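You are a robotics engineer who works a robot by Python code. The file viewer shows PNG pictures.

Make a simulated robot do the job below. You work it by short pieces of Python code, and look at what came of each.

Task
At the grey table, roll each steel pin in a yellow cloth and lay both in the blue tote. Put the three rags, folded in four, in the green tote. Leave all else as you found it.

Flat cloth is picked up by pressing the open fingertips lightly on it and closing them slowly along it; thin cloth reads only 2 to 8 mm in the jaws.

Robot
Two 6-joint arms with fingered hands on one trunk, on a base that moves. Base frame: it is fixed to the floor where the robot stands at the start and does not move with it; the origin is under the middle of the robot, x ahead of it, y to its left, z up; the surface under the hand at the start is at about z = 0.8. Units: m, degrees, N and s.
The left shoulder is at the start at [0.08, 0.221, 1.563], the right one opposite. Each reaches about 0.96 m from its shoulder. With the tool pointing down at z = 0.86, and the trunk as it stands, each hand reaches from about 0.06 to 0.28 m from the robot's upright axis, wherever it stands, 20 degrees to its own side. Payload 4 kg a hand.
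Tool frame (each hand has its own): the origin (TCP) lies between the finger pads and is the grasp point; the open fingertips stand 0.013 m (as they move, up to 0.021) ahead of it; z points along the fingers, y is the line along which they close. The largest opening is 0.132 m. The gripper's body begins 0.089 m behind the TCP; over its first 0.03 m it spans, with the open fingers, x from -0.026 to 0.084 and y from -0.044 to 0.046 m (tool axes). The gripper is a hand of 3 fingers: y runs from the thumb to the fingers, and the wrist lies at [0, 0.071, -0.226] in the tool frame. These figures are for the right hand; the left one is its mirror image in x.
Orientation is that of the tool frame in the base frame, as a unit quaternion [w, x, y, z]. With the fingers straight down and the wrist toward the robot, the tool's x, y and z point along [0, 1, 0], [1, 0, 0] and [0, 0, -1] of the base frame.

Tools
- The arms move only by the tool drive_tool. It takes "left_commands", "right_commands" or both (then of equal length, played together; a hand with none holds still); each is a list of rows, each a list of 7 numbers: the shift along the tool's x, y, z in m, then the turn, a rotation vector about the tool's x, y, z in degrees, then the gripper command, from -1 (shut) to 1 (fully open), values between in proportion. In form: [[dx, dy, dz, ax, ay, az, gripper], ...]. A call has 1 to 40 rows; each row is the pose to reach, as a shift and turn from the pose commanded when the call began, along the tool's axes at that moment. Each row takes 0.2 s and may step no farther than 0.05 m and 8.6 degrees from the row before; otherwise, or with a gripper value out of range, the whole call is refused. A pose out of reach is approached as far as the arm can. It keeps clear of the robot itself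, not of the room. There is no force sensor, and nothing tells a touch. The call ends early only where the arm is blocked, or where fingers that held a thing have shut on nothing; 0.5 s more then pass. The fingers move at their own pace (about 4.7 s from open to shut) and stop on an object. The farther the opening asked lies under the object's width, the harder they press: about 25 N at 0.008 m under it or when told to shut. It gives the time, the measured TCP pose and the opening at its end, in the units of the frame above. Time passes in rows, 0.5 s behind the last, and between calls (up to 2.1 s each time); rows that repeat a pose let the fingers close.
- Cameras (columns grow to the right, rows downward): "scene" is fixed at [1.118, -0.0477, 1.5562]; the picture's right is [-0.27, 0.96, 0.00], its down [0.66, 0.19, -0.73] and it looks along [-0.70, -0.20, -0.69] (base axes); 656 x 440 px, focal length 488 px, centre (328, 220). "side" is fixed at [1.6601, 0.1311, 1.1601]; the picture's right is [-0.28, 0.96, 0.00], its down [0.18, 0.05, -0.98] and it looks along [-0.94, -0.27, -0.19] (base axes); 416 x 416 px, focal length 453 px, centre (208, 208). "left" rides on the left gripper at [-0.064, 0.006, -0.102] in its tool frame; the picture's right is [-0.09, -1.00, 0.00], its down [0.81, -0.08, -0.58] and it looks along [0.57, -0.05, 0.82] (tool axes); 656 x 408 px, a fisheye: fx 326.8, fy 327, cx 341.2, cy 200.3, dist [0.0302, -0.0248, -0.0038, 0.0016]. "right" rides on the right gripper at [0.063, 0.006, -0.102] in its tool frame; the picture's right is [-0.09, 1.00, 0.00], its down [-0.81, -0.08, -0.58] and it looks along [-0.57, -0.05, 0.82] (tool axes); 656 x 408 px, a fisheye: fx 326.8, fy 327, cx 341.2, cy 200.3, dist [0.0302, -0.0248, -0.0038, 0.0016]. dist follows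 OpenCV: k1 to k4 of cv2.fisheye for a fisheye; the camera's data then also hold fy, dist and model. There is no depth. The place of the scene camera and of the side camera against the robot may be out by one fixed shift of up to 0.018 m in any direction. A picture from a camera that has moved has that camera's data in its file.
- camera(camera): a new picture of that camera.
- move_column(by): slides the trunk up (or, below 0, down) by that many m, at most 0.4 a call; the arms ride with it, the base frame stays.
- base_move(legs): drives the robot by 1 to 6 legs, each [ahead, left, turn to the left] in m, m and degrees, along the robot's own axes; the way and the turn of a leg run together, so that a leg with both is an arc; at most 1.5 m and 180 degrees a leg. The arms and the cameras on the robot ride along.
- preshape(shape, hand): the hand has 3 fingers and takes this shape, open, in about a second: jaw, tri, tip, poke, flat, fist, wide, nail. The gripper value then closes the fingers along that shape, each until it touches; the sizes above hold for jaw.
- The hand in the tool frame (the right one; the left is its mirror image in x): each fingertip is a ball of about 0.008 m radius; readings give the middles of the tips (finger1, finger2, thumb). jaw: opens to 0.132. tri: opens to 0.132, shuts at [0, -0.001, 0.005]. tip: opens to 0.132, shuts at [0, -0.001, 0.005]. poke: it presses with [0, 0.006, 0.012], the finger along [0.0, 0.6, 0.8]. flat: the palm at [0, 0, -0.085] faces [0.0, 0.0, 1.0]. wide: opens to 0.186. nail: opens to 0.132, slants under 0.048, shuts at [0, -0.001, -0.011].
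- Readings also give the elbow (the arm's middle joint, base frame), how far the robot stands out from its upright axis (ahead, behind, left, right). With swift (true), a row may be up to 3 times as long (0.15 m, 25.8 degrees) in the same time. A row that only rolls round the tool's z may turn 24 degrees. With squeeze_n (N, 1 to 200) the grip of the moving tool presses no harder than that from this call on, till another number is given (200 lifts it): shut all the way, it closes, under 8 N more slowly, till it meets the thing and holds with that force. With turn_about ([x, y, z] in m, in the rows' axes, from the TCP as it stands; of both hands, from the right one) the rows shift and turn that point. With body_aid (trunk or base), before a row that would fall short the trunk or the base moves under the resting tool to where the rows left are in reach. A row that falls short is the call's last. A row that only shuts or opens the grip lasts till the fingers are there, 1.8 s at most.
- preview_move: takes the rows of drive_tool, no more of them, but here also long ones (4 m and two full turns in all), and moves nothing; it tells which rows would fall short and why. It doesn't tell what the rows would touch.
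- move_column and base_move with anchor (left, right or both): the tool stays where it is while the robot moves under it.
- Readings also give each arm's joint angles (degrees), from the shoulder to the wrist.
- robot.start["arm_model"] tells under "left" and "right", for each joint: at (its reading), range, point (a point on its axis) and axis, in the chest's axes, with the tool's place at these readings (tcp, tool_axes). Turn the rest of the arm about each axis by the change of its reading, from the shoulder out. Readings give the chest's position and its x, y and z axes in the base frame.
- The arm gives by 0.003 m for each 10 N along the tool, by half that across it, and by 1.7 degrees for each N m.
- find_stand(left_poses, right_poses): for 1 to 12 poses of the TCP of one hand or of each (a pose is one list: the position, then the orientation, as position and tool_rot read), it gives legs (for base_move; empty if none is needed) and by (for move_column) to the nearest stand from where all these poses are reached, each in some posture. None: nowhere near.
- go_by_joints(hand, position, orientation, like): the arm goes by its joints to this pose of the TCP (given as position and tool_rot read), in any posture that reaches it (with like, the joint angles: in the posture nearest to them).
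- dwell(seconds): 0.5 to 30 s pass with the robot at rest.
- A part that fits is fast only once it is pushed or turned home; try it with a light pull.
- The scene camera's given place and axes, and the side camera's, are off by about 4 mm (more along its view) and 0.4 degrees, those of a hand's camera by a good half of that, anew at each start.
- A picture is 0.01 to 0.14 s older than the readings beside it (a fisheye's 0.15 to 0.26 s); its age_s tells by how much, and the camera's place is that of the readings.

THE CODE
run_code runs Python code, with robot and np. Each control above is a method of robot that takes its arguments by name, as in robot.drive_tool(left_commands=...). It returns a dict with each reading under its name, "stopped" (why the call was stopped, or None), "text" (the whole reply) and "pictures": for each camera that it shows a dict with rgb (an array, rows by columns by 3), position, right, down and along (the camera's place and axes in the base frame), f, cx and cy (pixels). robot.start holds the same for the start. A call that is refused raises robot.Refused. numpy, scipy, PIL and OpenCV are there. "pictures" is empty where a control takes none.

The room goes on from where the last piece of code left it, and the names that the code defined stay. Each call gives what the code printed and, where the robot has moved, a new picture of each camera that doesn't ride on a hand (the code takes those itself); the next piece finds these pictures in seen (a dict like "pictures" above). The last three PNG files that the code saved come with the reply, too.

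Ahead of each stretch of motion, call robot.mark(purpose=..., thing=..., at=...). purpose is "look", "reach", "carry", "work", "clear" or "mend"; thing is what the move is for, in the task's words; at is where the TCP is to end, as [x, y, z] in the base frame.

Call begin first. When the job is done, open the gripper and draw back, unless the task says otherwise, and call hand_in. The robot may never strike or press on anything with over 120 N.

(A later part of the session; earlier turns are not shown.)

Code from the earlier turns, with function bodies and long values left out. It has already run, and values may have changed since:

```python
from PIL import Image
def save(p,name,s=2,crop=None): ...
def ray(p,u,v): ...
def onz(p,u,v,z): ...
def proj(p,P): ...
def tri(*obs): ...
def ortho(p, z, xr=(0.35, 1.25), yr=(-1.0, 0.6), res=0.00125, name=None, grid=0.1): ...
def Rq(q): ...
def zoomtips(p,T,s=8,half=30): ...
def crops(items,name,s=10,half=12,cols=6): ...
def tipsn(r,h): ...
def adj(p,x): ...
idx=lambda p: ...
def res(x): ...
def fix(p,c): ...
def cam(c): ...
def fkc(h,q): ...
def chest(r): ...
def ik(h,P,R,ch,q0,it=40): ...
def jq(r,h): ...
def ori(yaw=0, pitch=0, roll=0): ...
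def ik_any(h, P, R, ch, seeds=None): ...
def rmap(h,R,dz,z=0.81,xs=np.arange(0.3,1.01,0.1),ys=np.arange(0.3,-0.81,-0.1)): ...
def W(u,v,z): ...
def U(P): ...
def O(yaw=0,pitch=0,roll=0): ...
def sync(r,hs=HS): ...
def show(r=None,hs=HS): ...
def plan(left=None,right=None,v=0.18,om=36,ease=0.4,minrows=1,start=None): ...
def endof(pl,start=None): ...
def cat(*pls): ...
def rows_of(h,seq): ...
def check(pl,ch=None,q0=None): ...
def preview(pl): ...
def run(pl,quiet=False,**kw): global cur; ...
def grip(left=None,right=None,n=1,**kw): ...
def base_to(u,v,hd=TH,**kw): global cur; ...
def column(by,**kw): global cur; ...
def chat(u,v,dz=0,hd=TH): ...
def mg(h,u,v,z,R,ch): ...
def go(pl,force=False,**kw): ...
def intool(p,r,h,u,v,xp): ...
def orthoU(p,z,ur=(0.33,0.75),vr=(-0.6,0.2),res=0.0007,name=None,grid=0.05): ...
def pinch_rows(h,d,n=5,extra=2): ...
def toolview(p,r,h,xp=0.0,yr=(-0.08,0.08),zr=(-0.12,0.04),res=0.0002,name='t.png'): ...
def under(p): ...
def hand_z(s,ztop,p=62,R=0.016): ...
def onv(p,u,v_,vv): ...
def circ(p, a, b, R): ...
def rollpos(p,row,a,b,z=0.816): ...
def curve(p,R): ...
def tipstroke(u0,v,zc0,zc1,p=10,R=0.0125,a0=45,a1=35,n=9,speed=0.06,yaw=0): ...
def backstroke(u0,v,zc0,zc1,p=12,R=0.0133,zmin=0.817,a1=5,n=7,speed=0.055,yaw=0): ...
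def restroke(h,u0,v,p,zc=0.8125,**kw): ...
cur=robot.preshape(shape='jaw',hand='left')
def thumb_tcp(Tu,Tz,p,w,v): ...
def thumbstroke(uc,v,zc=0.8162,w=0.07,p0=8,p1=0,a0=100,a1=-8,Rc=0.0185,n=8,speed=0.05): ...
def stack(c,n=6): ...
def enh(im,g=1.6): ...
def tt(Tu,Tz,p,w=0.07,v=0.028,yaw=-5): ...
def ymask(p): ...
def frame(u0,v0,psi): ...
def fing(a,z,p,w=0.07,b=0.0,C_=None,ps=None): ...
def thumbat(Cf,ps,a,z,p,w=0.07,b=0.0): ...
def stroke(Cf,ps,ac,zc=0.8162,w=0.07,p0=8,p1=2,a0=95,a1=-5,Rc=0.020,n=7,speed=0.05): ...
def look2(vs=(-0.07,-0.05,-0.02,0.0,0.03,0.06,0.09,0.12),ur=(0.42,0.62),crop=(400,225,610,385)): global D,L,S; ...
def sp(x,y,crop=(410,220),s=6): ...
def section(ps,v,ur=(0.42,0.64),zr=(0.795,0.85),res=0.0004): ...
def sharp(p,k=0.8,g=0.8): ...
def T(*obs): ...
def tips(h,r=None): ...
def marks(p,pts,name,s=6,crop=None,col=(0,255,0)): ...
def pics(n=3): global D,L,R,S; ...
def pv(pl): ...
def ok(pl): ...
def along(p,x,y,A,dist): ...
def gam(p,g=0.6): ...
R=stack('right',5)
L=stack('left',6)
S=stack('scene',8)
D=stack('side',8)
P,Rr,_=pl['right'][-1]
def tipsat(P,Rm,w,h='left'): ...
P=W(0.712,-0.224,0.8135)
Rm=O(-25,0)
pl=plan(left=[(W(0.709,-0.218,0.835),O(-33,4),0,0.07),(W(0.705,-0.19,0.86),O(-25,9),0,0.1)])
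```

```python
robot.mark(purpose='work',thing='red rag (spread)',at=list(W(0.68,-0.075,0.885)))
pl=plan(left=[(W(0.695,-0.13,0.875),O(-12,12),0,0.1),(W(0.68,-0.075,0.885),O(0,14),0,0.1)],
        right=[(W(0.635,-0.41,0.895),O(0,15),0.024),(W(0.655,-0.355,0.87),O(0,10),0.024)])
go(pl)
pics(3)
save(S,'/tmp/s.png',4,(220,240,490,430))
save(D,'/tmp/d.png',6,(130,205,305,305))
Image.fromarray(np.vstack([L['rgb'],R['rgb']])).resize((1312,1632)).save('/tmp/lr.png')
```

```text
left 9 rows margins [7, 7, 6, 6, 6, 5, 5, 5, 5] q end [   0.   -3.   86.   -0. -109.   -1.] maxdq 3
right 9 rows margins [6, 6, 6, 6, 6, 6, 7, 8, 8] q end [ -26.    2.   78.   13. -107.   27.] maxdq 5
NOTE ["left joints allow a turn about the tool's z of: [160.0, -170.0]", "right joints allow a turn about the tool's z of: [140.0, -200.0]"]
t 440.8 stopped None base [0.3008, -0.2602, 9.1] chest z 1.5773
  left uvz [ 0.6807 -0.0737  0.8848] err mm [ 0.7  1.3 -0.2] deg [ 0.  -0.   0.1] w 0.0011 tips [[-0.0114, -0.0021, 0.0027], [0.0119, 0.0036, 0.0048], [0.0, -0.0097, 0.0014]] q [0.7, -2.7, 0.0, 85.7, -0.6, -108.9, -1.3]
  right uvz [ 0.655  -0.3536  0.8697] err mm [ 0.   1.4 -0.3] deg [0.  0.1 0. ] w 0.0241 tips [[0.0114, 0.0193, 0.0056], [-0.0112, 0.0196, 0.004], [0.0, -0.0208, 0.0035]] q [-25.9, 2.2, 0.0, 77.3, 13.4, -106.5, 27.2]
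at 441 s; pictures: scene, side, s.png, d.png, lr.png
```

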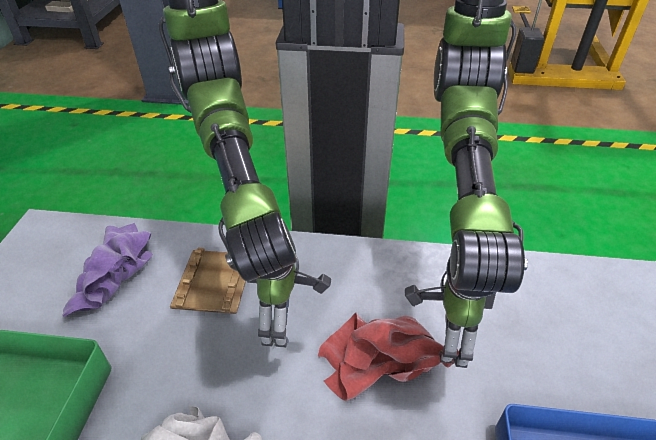

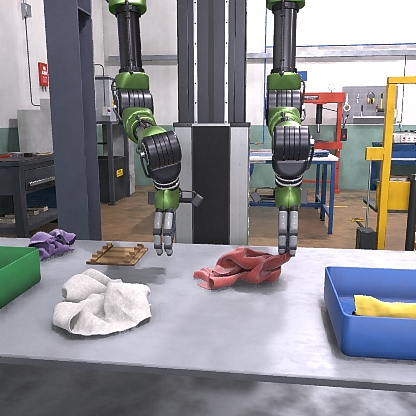

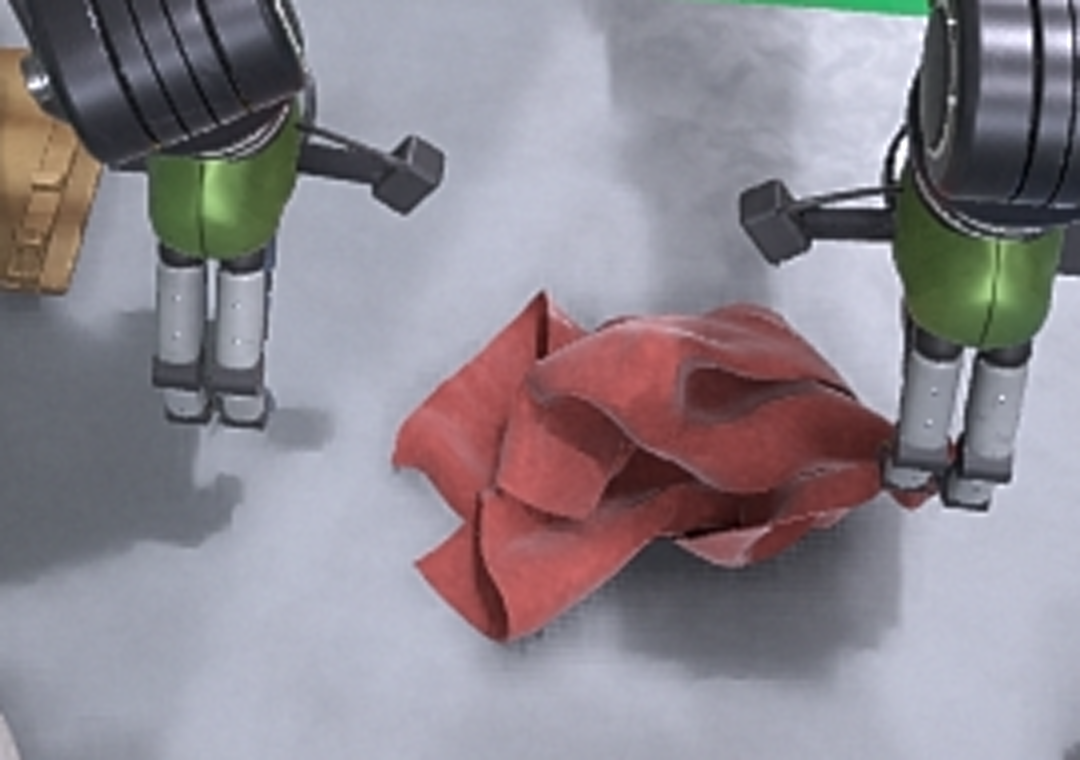

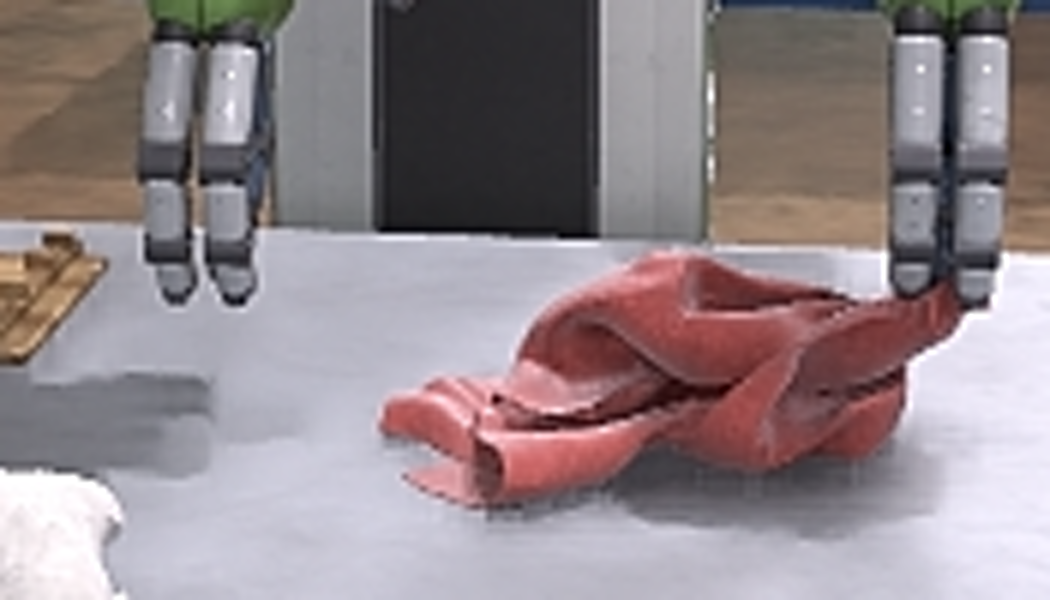

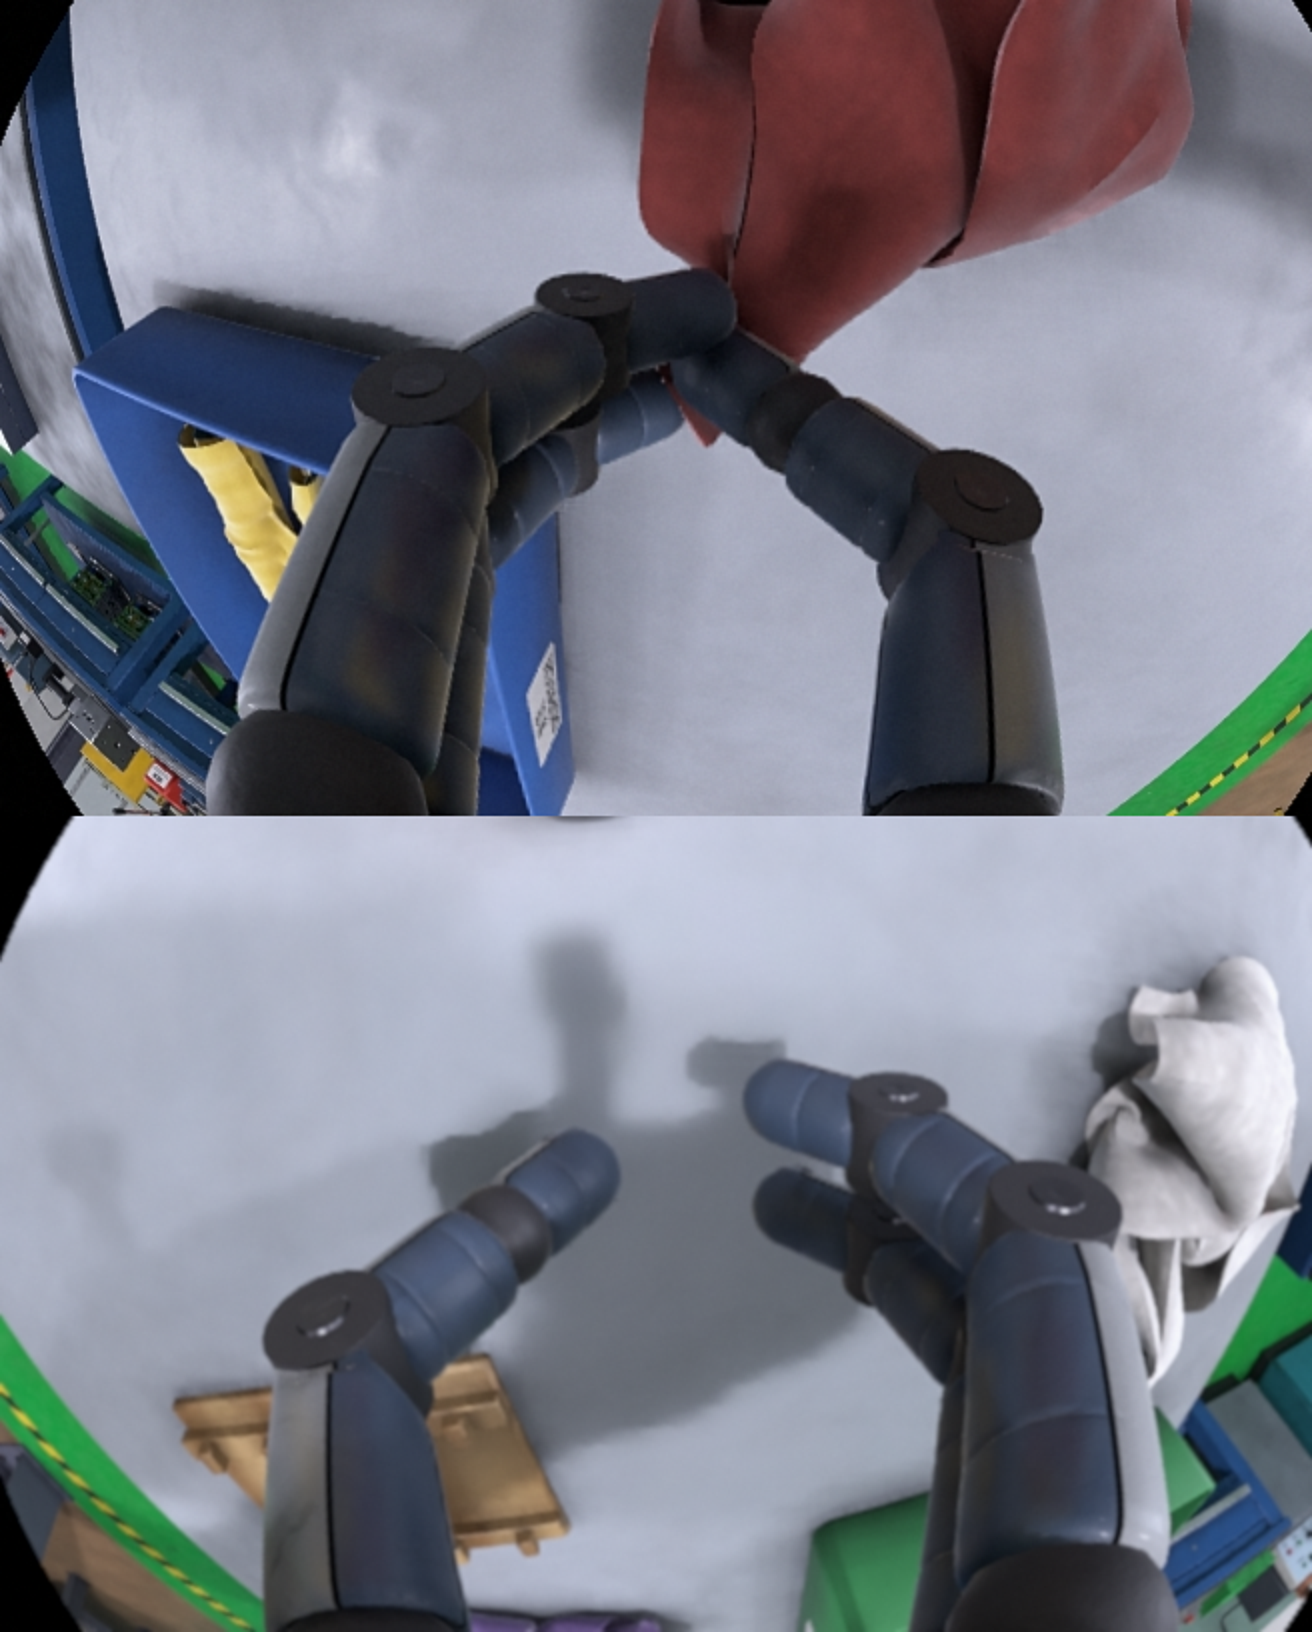

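```python
Y2=T((S,323.75,380.75),(D,197,284.5))
robot.mark(purpose='reach',thing='red rag (second corner)',at=list(W(0.695,-0.275,0.85)))
pl=plan(right=[(W(0.69,-0.285,0.852),O(-50,0),0.022)])
go(pl)
pics(3)
save(R,'/tmp/r.png',2)
a=orthoU(S,0.803,(0.60,0.77),(-0.34,-0.15),0.0003,None,0.02);b=orthoU(R,0.803,(0.60,0.77),(-0.34,-0.15),0.0003,None,0.02)
Image.fromarray(np.hstack([a,b])).save('/tmp/o.png')
```

```text
[ 0.6994 -0.2735  0.801 ] [0. 0.]
right 10 rows margins [8, 9, 11, 13, 16, 19, 22, 26, 28, 29] q end [-24.  13.  60.  39. -86.  67.] maxdq 6
NOTE ["right joints allow a turn about the tool's z of: [90.0, -260.0]"]
t 444.1 stopped None base [0.3008, -0.2602, 9.1] chest z 1.5773
  right uvz [ 0.6901 -0.2846  0.8517] err mm [ 0.1  0.4 -0.3] deg [-0.  -0.   0.1] w 0.0227 tips [[0.0114, 0.0193, 0.0056], [-0.0116, 0.0187, 0.0055], [0.0003, -0.0204, 0.0038]] q [-24.7, 12.6, 0.0, 59.4, 38.5, -85.3, 67.3]
at 444 s; pictures: scene, side, r.png, o.png
```

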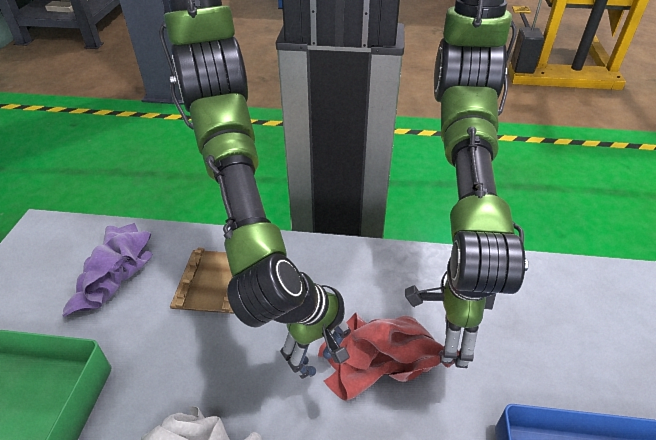

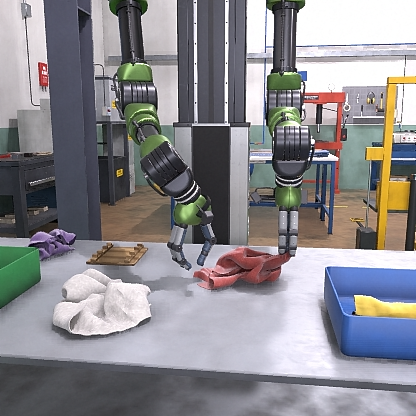

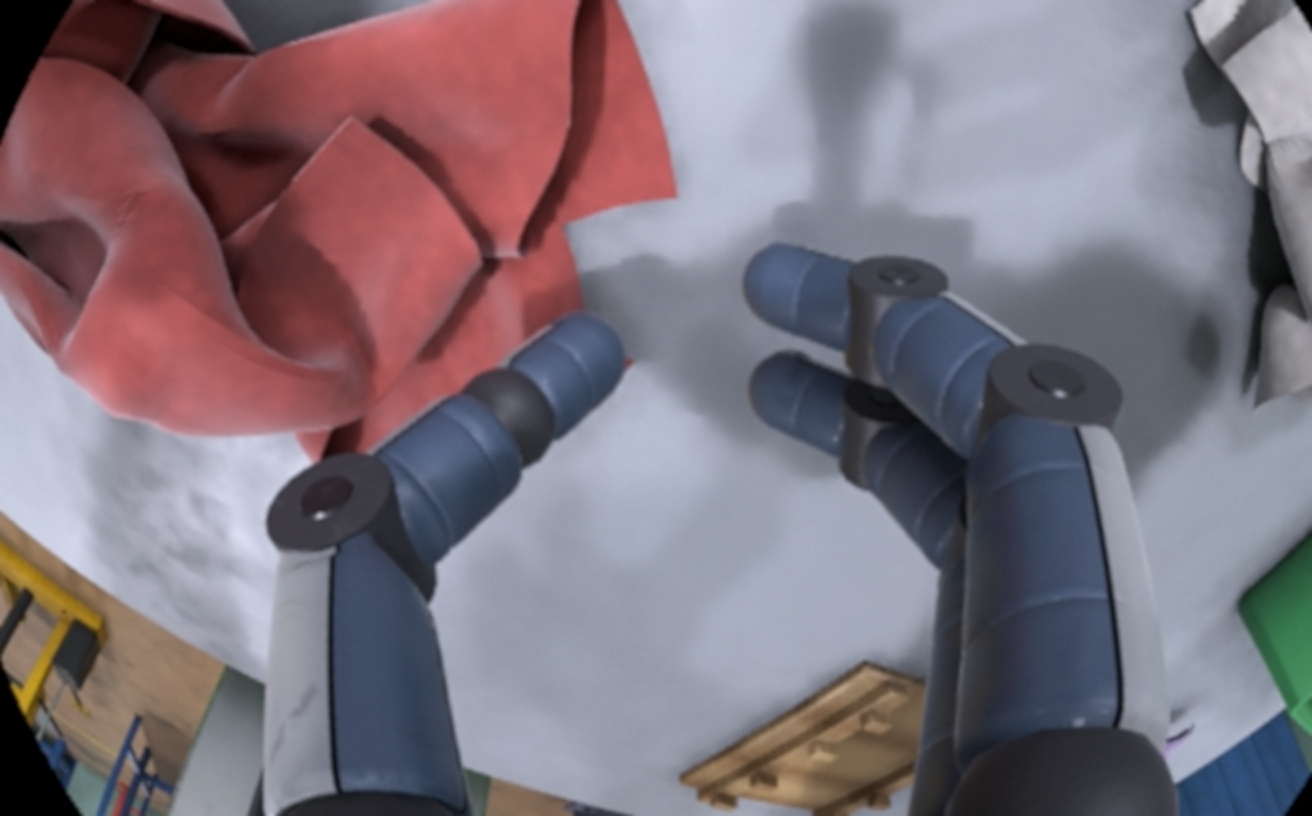

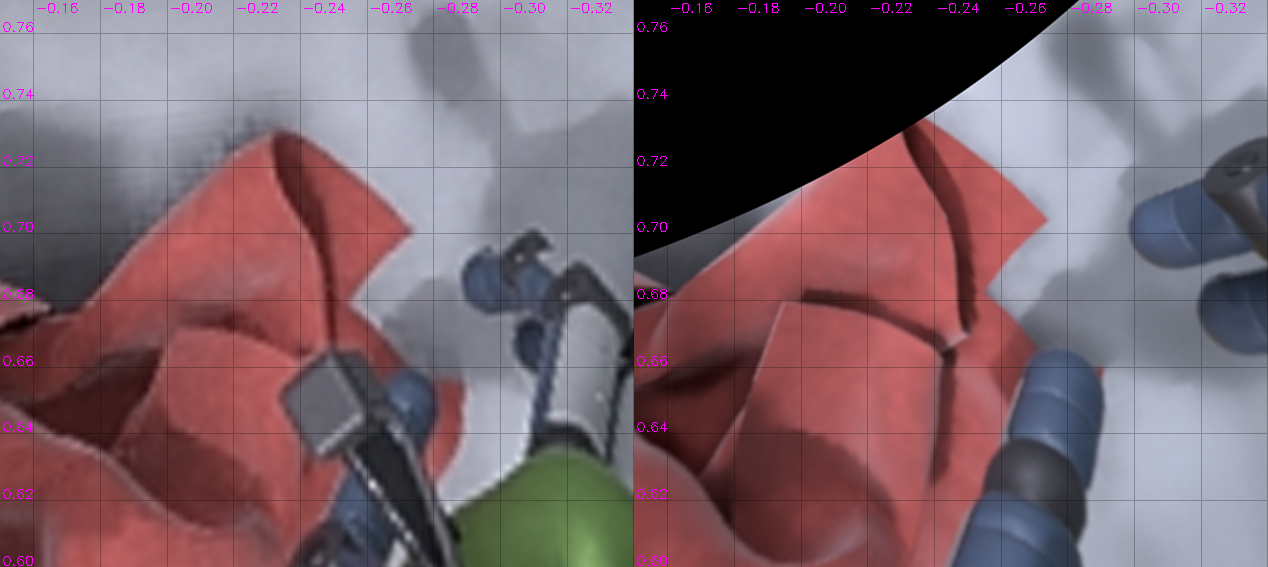

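```python
pl=plan(right=[(W(0.703,-0.258,0.832),O(-43,0),0.021,0.08),(W(0.7015,-0.2545,0.8135),O(-42,0),0.021,0.05)])
go(pl,quiet=True);R0=stack('right',2)
run({'right':pinch_rows('right',W(-0.008,0.007,0),4,1)},squeeze_n=20,quiet=True)
robot.mark(purpose='work',thing='red rag (spread)',at=list(W(0.69,-0.29,0.865)))
pl=plan(right=[(W(0.695,-0.255,0.835),O(-40,0),0,0.07),(W(0.692,-0.29,0.865),O(-28,3),0,0.1)])
go(pl)
pics(3)
save(S,'/tmp/s.png',4,(220,240,490,430))
save(D,'/tmp/d.png',6,(130,205,305,305))
Image.fromarray(np.vstack([R0['rgb'],R['rgb']])).resize((1312,1632)).save('/tmp/lr.png')
```

```text
right 7 rows margins [29, 30, 32, 33, 34, 30, 29] q end [-28.  26.  32.  39. -77.  54.] maxdq 7
NOTE ["right joints allow a turn about the tool's z of: [90.0, -10.0]"]
NOTE ["right joints allow a turn about the tool's z of: [90.0, -10.0]"]
right 6 rows margins [32, 34, 29, 23, 19, 18] q end [-26.  15.  60.  30. -97.  52.] maxdq 7
NOTE ["right joints allow a turn about the tool's z of: [110.0, -240.0]"]
t 449.3 stopped None base [0.3008, -0.2602, 9.1] chest z 1.5773
  right uvz [ 0.6924 -0.2898  0.8645] err mm [ 0.4  0.2 -0.5] deg [ 0.   0.  -0.2] w 0.0 tips [[0.012, 0.0036, 0.0058], [-0.0123, 0.0043, 0.0057], [0.0, -0.0038, 0.0045]] q [-26.6, 14.5, 0.0, 59.7, 29.9, -96.3, 52.8]
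at 451 s; pictures: scene, side, s.png, d.png, lr.png
```

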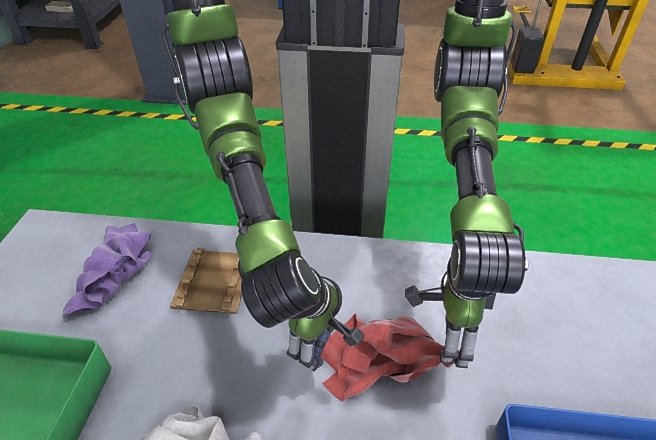

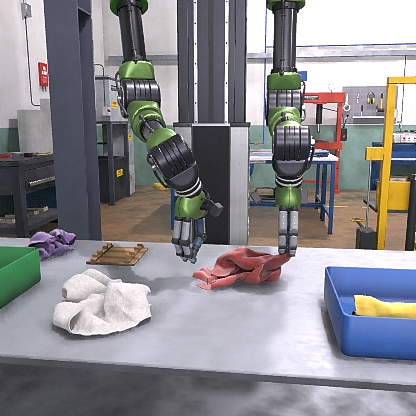

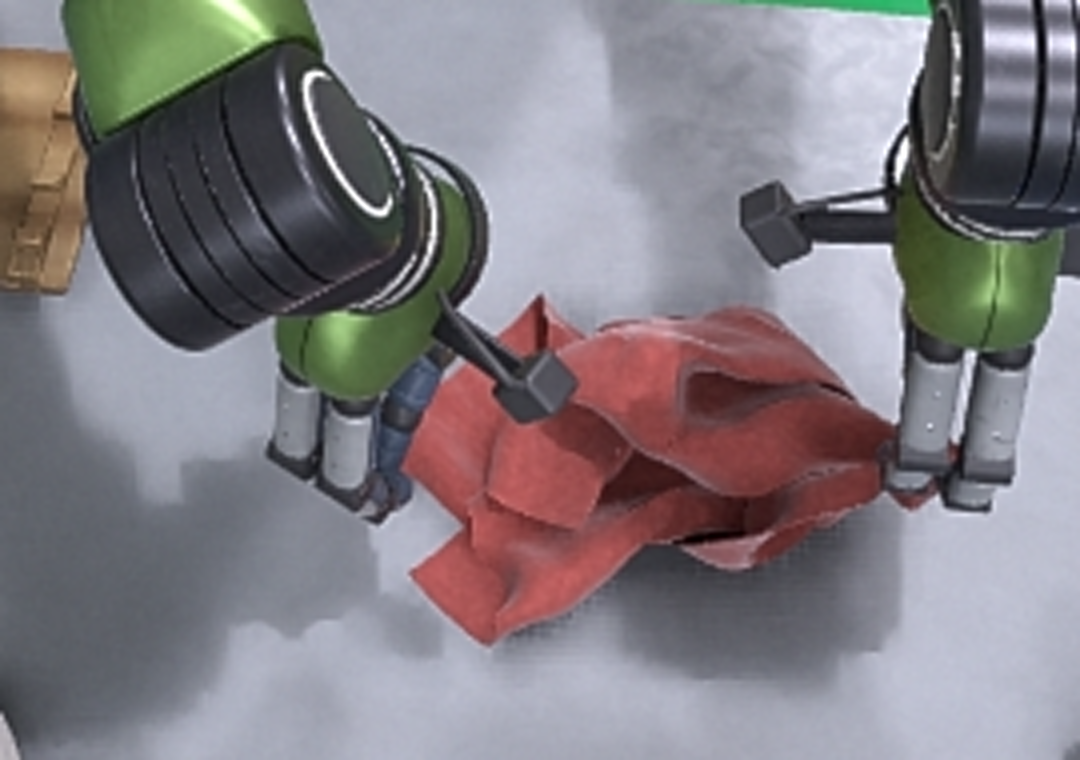

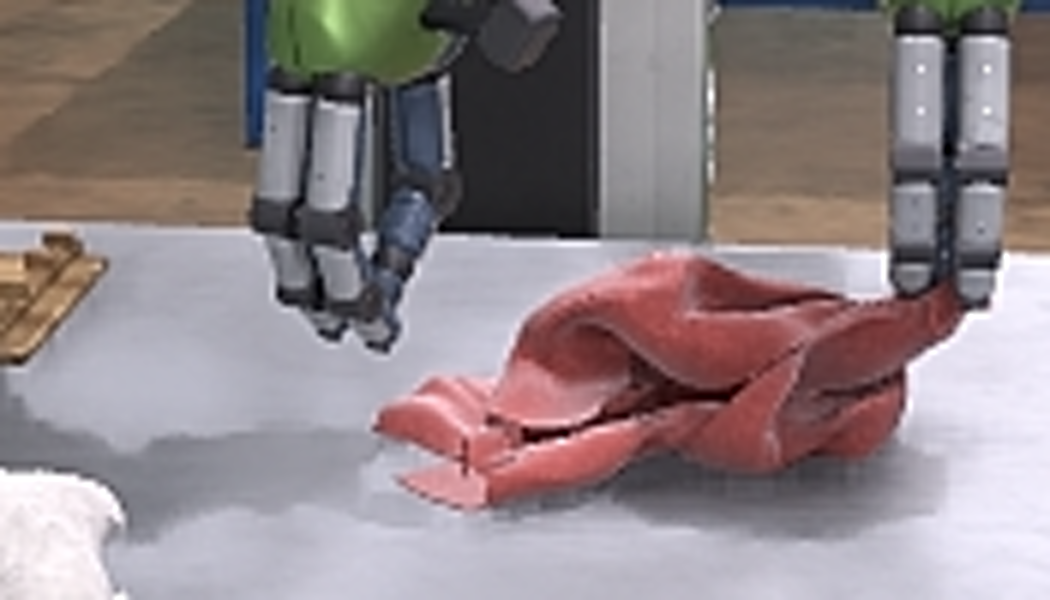

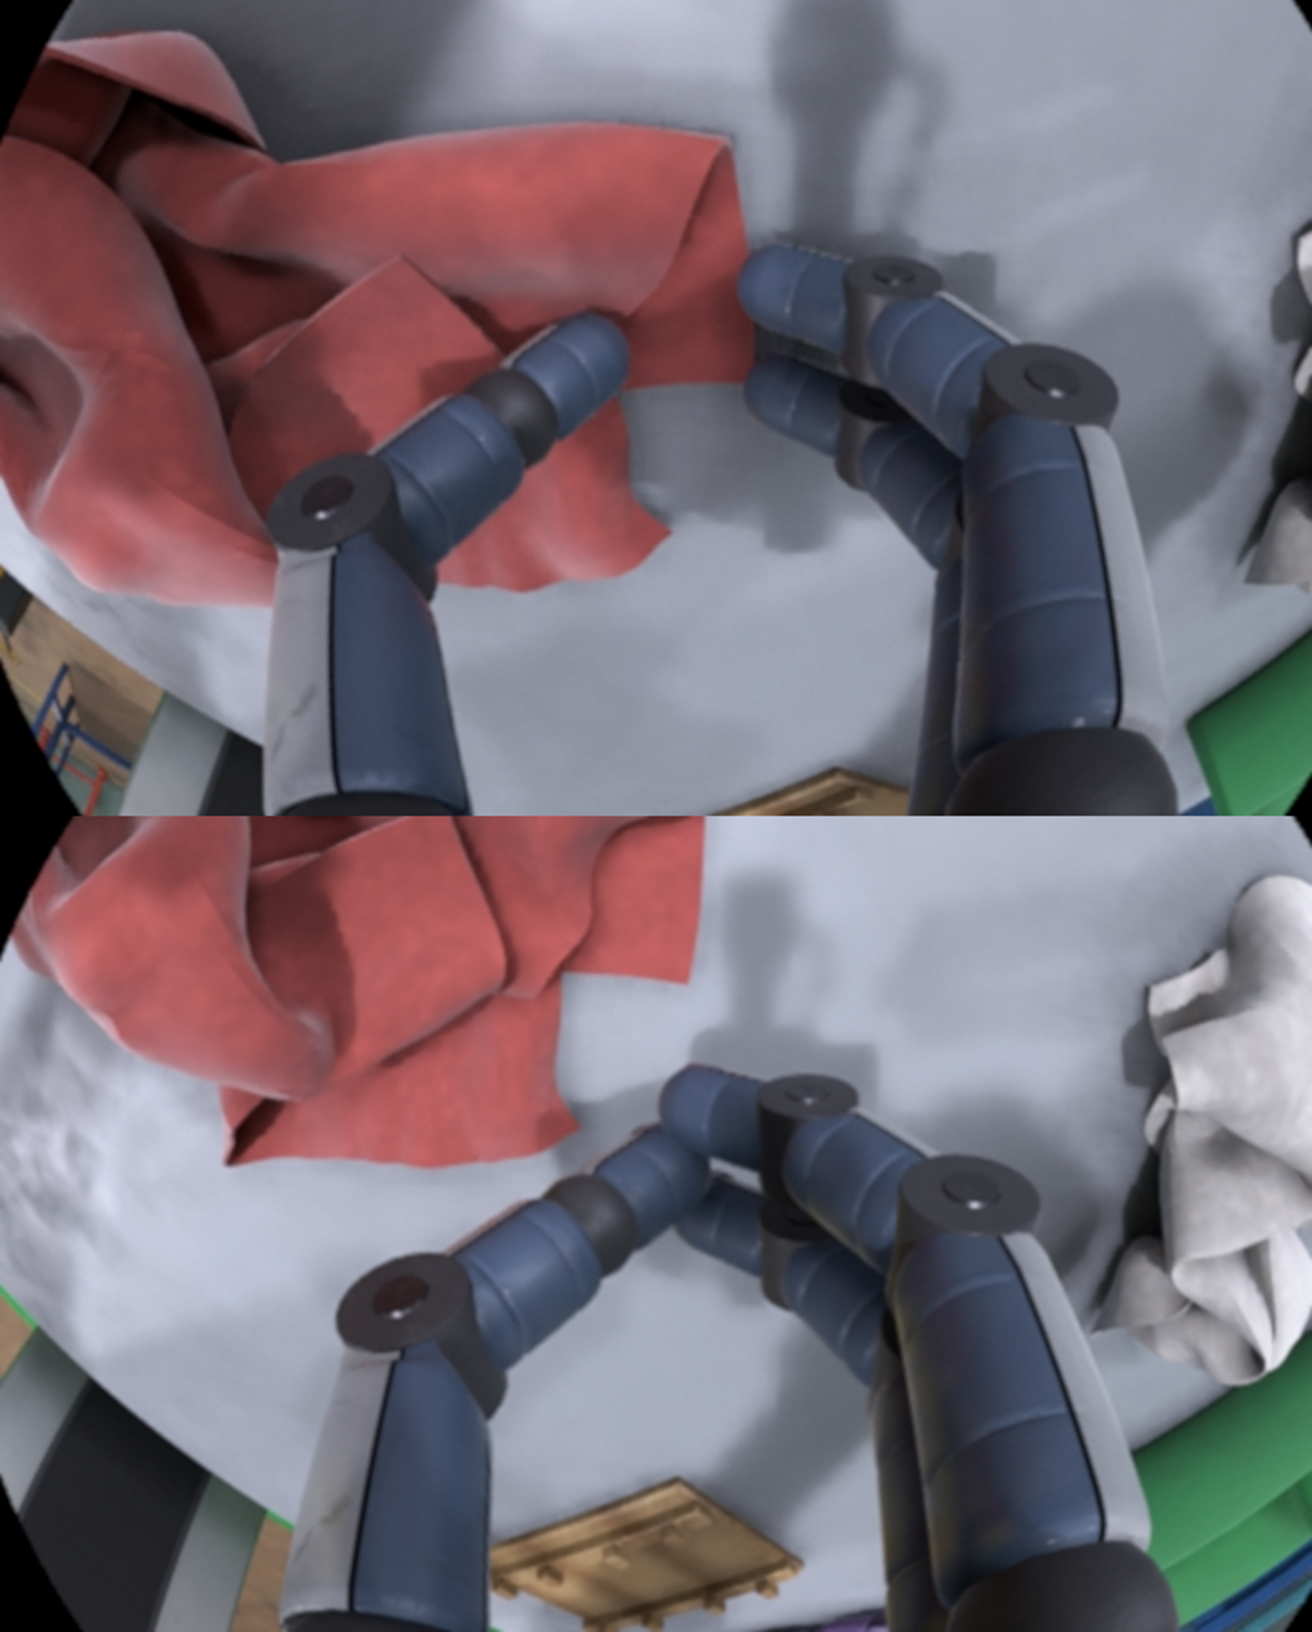

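```python
print([U(onz(R,a/2,(b-816)/2,0.802)).round(4).tolist() for a,b in ((690,983),(705,820),(565,972),(595,900))])
Rm=O(-40,-8);F=W(0.7125,-0.2595,0.8075)   # middle of the two fingertips
P=F-Rm@np.array([0,0.0215,0.0055]);print(U(P))
robot.mark(purpose='reach',thing='red rag (second corner)',at=list(P))
pl=plan(right=[(P+W(0.004,-0.008,0.022),Rm,0.026,0.1),(P,Rm,0.026,0.05)])
go(pl)
robot.mark(purpose='work',thing='red rag (spread)',at=list(W(0.70,-0.05,0.985)))
pl=plan(left=[(W(0.69,-0.065,0.94),O(0,24),0),(W(0.70,-0.05,0.985),O(0,32),0)],v=0.12)
go(pl)
pics(3)
save(S,'/tmp/s.png',4,(220,240,490,430))
save(D,'/tmp/d.png',6,(150,175,325,305))
Image.fromarray(np.vstack([L['rgb'],R['rgb']])).resize((1312,1632)).save('/tmp/lr.png')
```

```text
[[0.7093, -0.2751, 0.802], [0.7351, -0.2423, 0.802], [0.685, -0.2543, 0.802], [0.7021, -0.2438, 0.802]]
[ 0.6967767  -0.24630658  0.8159387 ]
right 7 rows margins [19, 22, 27, 24, -99, -99, -99] q end [-26.  39.   5.  45. -74.  41.] maxdq 14
right hand would fall short: row 5, 6, 7 (row 5: the arm is stretched; short by 0.004 m and 0.0 degrees; the last pose is in reach with the trunk moved by -0.1 m; with body_aid the robot looks for a place from which the rows are in reach)
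right fingertips at the last pose, as now bent (base frame): [[0.735, -0.128, 0.81], [0.723, -0.148, 0.81], [0.722, -0.134, 0.812]]
Traceback (most recent call last):
  File "code179", line 6, in <module>
    go(pl)
    ~~^^^^
  File "code13", line 6, in go
    print(pv);raise RuntimeError('preview')
              ^^^^^^^^^^^^^^^^^^^^^^^^^^^^^
RuntimeError: preview
at 451 s; pictures: scene, side
```

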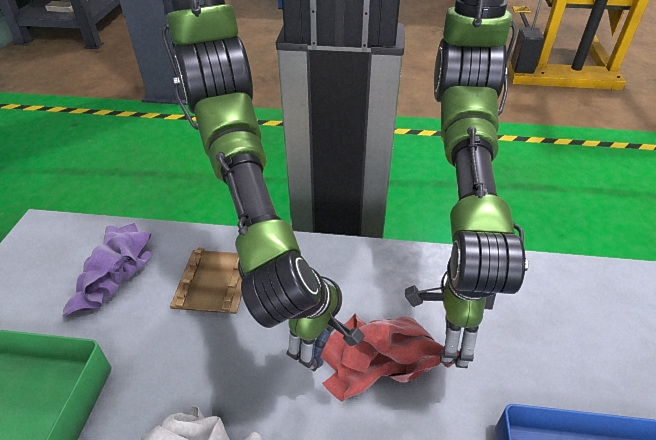

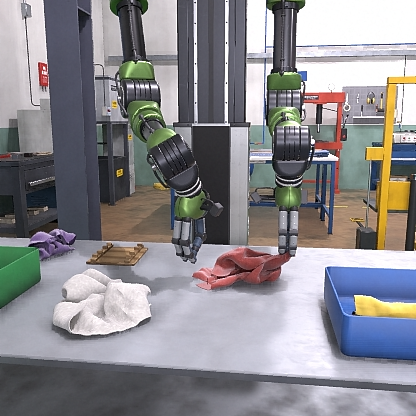

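```python
F=W(0.714,-0.259,0.8075)
for y,p in ((-50,-6),(-55,-6),(-55,-8),(-60,-8)):
    Rm=O(y,p);P=F-Rm@np.array([0,0.0215,0.0055]);o=ik_any('right',P,Rm,chest(cur));print(y,p,None if o is None else (o[0].round(),int(o[1])))
Rm=O(-54,-6);P=F-Rm@np.array([0,0.0215,0.0055]);print(U(P))
robot.mark(purpose='reach',thing='red rag (second corner)',at=list(P))
pl=plan(right=[(P+W(0.003,-0.008,0.022),Rm,0.026,0.1),(P,Rm,0.026,0.05)])
go(pl)
robot.mark(purpose='work',thing='red rag (spread)',at=list(W(0.70,-0.05,0.985)))
pl=plan(left=[(W(0.69,-0.065,0.94),O(0,24),0),(W(0.70,-0.05,0.985),O(0,32),0)],v=0.12)
go(pl)
pics(3)
save(S,'/tmp/s.png',4,(220,240,490,430))
save(D,'/tmp/d.png',6,(150,175,325,305))
Image.fromarray(np.vstack([L['rgb'],R['rgb']])).resize((1312,1632)).save('/tmp/lr.png')
```

```text
-50 -6 (array([-26.,  31.,  21.,  47., -73.,  53.]), 19)
-55 -6 (array([-25.,  27.,  27.,  49., -72.,  58.]), 25)
-55 -8 (array([-25.,  29.,  23.,  50., -72.,  55.]), 21)
-60 -8 (array([-24.,  26.,  29.,  52., -71.,  60.]), 26)
[ 0.70176977 -0.24216653  0.81521723]
right 9 rows margins [19, 21, 26, 30, 34, 37, 32, 28, 27] q end [-26.  26.  30.  48. -73.  58.] maxdq 5
NOTE ["right joints allow a turn about the tool's z of: [90.0, -10.0]"]
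t 453.4 stopped None base [0.3008, -0.2602, 9.1] chest z 1.5774
  right uvz [ 0.703  -0.2416  0.8165] err mm [1.2 0.6 1.3] deg [-0.2 -0.  -0.1] w 0.0274 tips [[0.0122, 0.0199, 0.005], [-0.0123, 0.0198, 0.0048], [-0.0001, -0.0221, 0.0037]] q [-25.9, 26.7, 0.0, 28.8, 47.8, -72.7, 58.4]
left 7 rows margins [5, 5, 6, 6, 7, 8, 8] q end [   5.  -12.  110.   -1. -106.   -6.] maxdq 6
NOTE ["left joints allow a turn about the tool's z of: [160.0, -170.0]"]
t 456.2 stopped None base [0.3008, -0.2602, 9.1] chest z 1.5773
  left uvz [ 0.7005 -0.0489  0.9848] err mm [ 0.5  1.1 -0.2] deg [ 0.   0.1 -0. ] w 0.0007 tips [[-0.0114, -0.0021, 0.0027], [0.0119, 0.0036, 0.0048], [0.0, -0.0097, 0.0014]] q [5.6, -12.0, 0.0, 110.3, -0.9, -106.1, -6.3]
at 456 s; pictures: scene, side, s.png, d.png, lr.png
```

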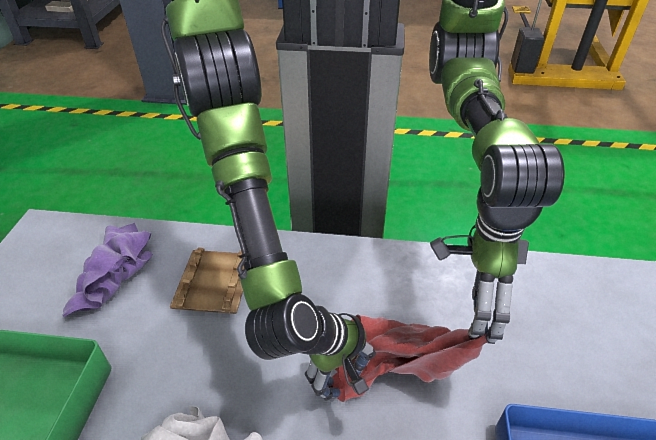

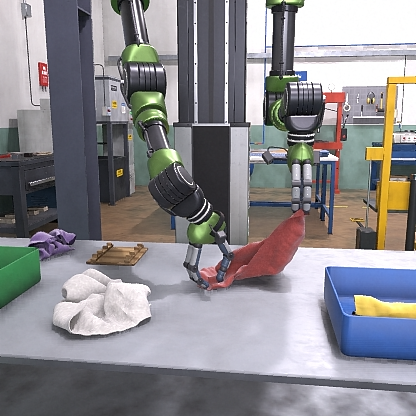

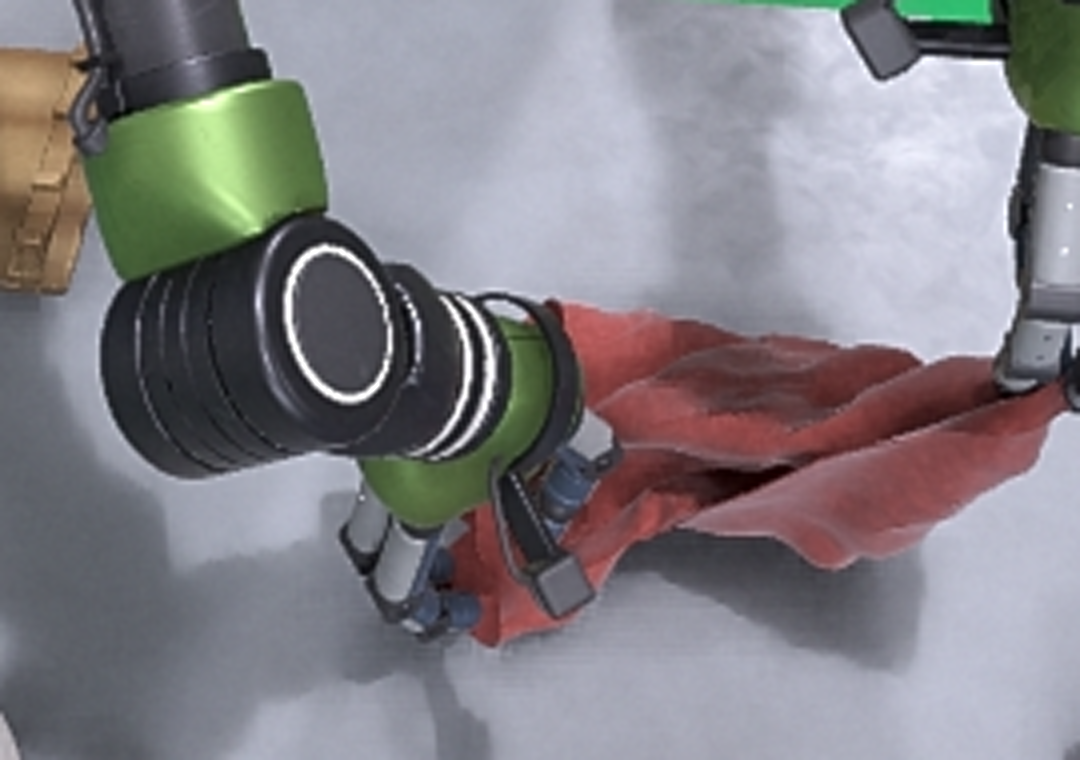

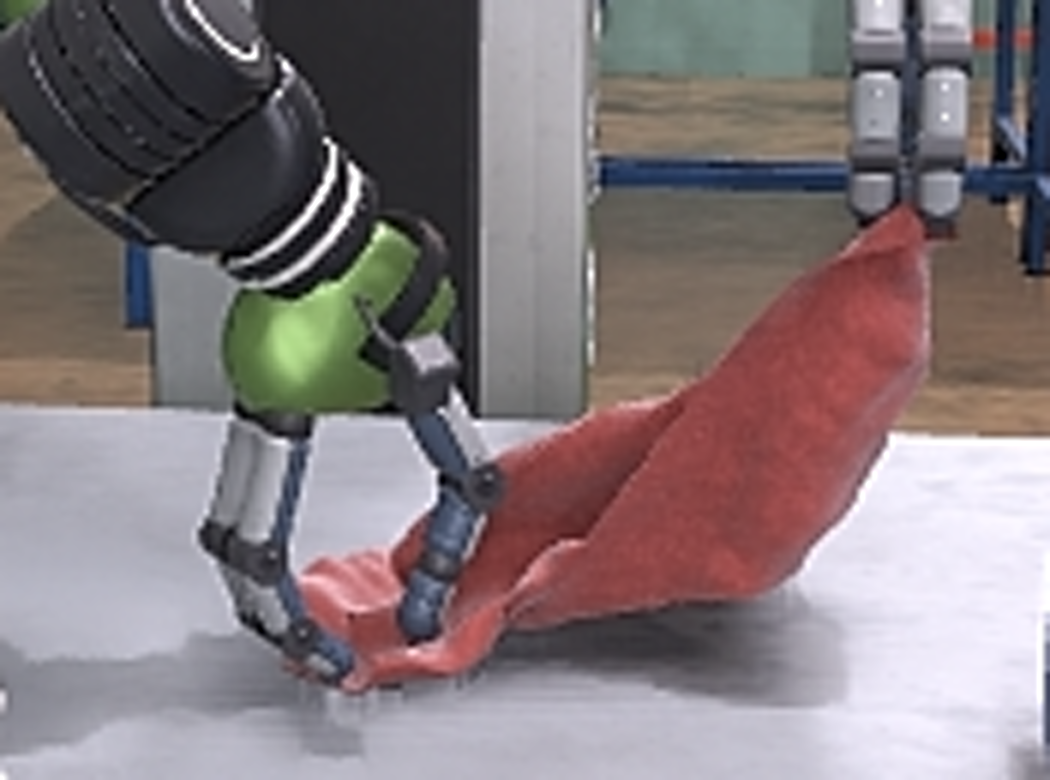

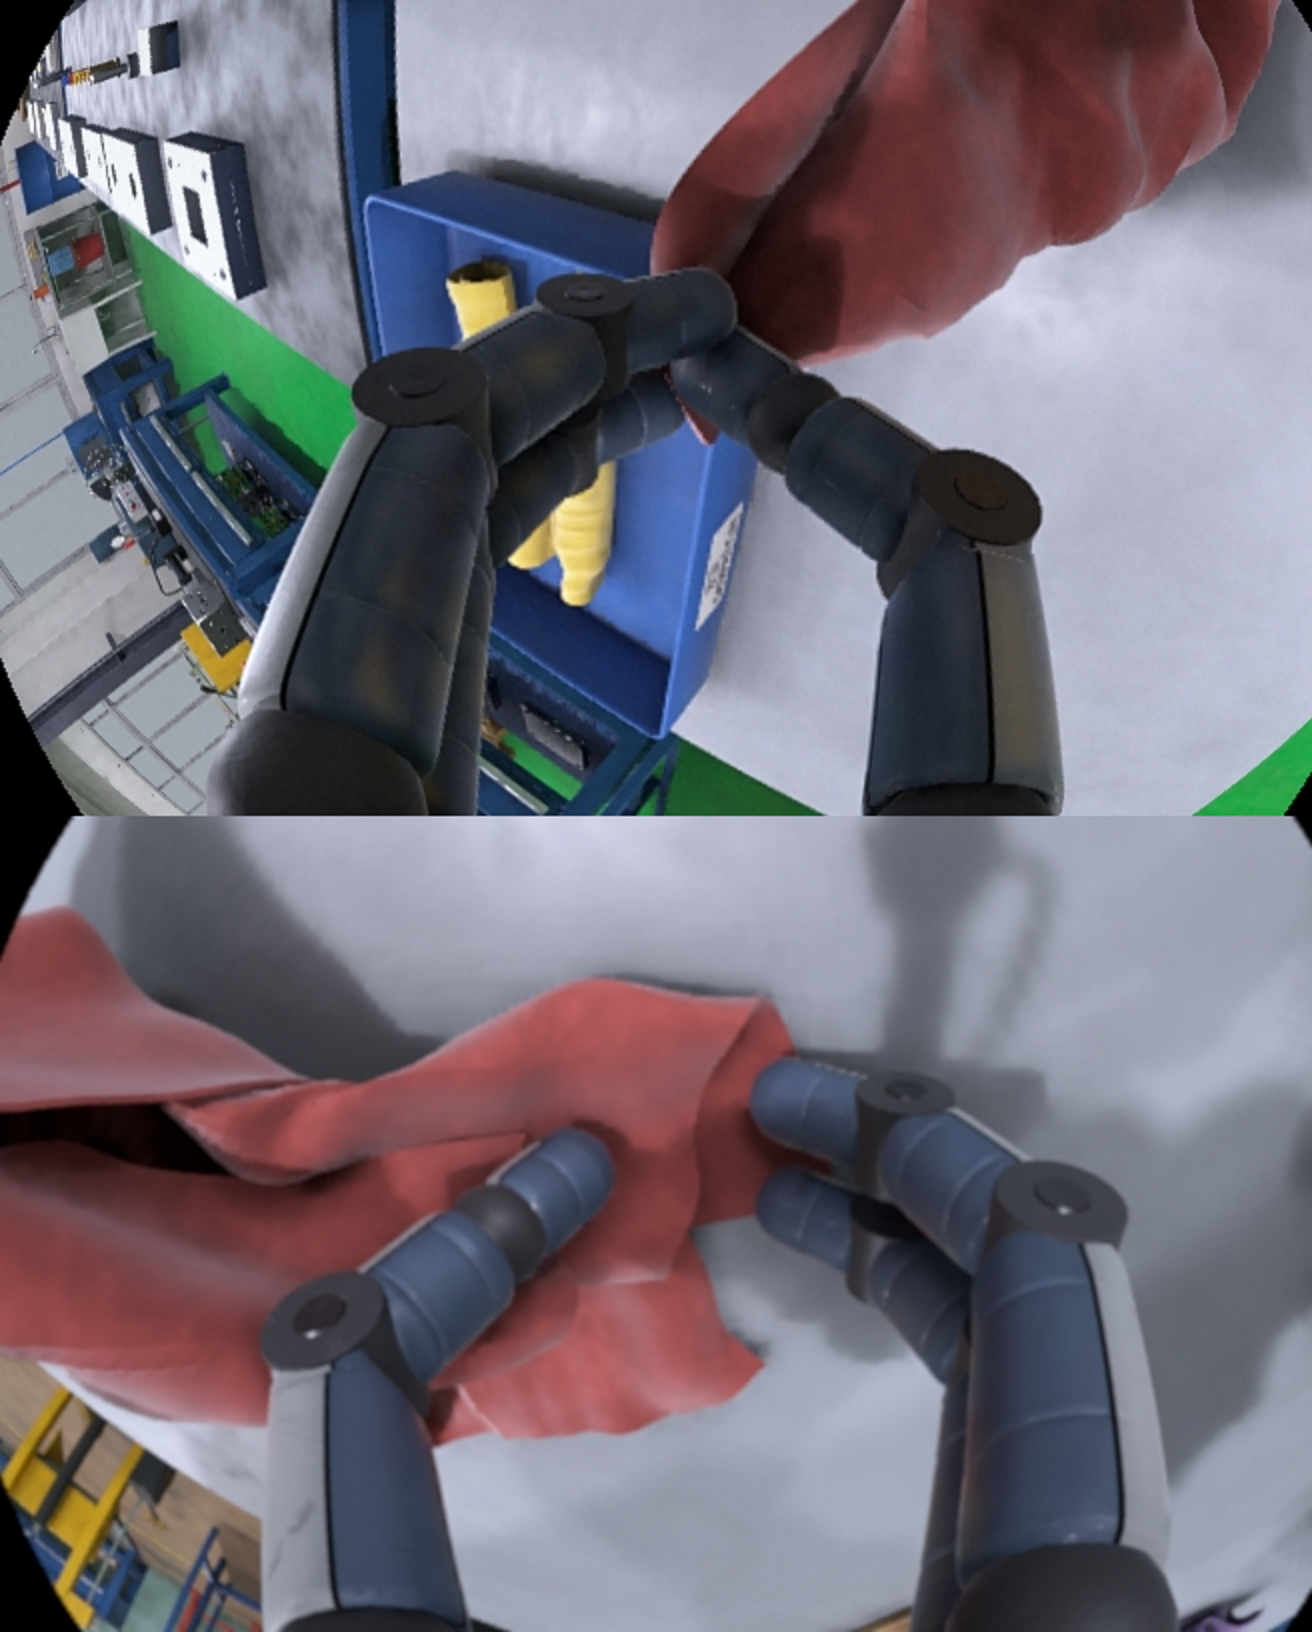

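```python
F=tips('right')[:2].mean(0);F[2]=0.8072;print(U(F))
def fz(w): return np.interp(w,[0,0.027,0.05,0.08],[0.005,0.005,0.0064,0.0068])
rows=[]
for w,wc,p in ((0.058,0.031,-6.5),(0.058,0.037,-7.5),(0.058,0.043,-8.5),(0.058,0.049,-9.5),(0.058,0.055,-10),(0.058,0.058,-10.5),(0.058,0.058,-10.5)):
    Rm=O(-54,p);rows.append((F-Rm@np.array([0,wc/2+0.007,fz(wc)]),Rm,w))
lf=[(W(0.70,-0.05-0.002*i,0.985+0.004*i),O(0,32+0.8*i),0) for i in range(1,8)]
go({'right':rows,'left':lf})
pics(3)
save(D,'/tmp/d.png',6,(150,175,325,305))
save(R,'/tmp/r.png',2)
```

```text
[ 0.71462916 -0.25710773  0.8072    ]
right 7 rows margins [24, 24, 23, 22, 22, 22, 22] q end [-25.  29.  24.  52. -74.  55.] maxdq 2
left 7 rows margins [8, 9, 9, 9, 10, 10, 11] q end [   3.  -15.  117.   -0. -104.   -3.] maxdq 1
NOTE ["left joints allow a turn about the tool's z of: [160.0, -110.0]", "right joints allow a turn about the tool's z of: [90.0, 0.0]"]
t 458.1 stopped None base [0.3008, -0.2602, 9.1] chest z 1.5773
  right uvz [ 0.6959 -0.2281  0.8215] err mm [1.4 1.3 1.3] deg [-0.2 -0.  -0.2] w 0.0569 tips [[0.0125, 0.0361, 0.0053], [-0.012, 0.0374, 0.0052], [0.0002, -0.0386, 0.004]] q [-25.8, 28.9, 0.0, 24.2, 52.2, -73.6, 55.4]
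  left uvz [ 0.7006 -0.0634  1.0127] err mm [ 0.6  0.6 -0.3] deg [-0.1  0.1 -0. ] w 0.0007 tips [[-0.0114, -0.0021, 0.0027], [0.0119, 0.0036, 0.0048], [-0.0002, -0.0081, 0.0022]] q [3.2, -15.3, 0.0, 116.6, 0.0, -103.7, -3.8]
at 458 s; pictures: scene, side, d.png, r.png
```

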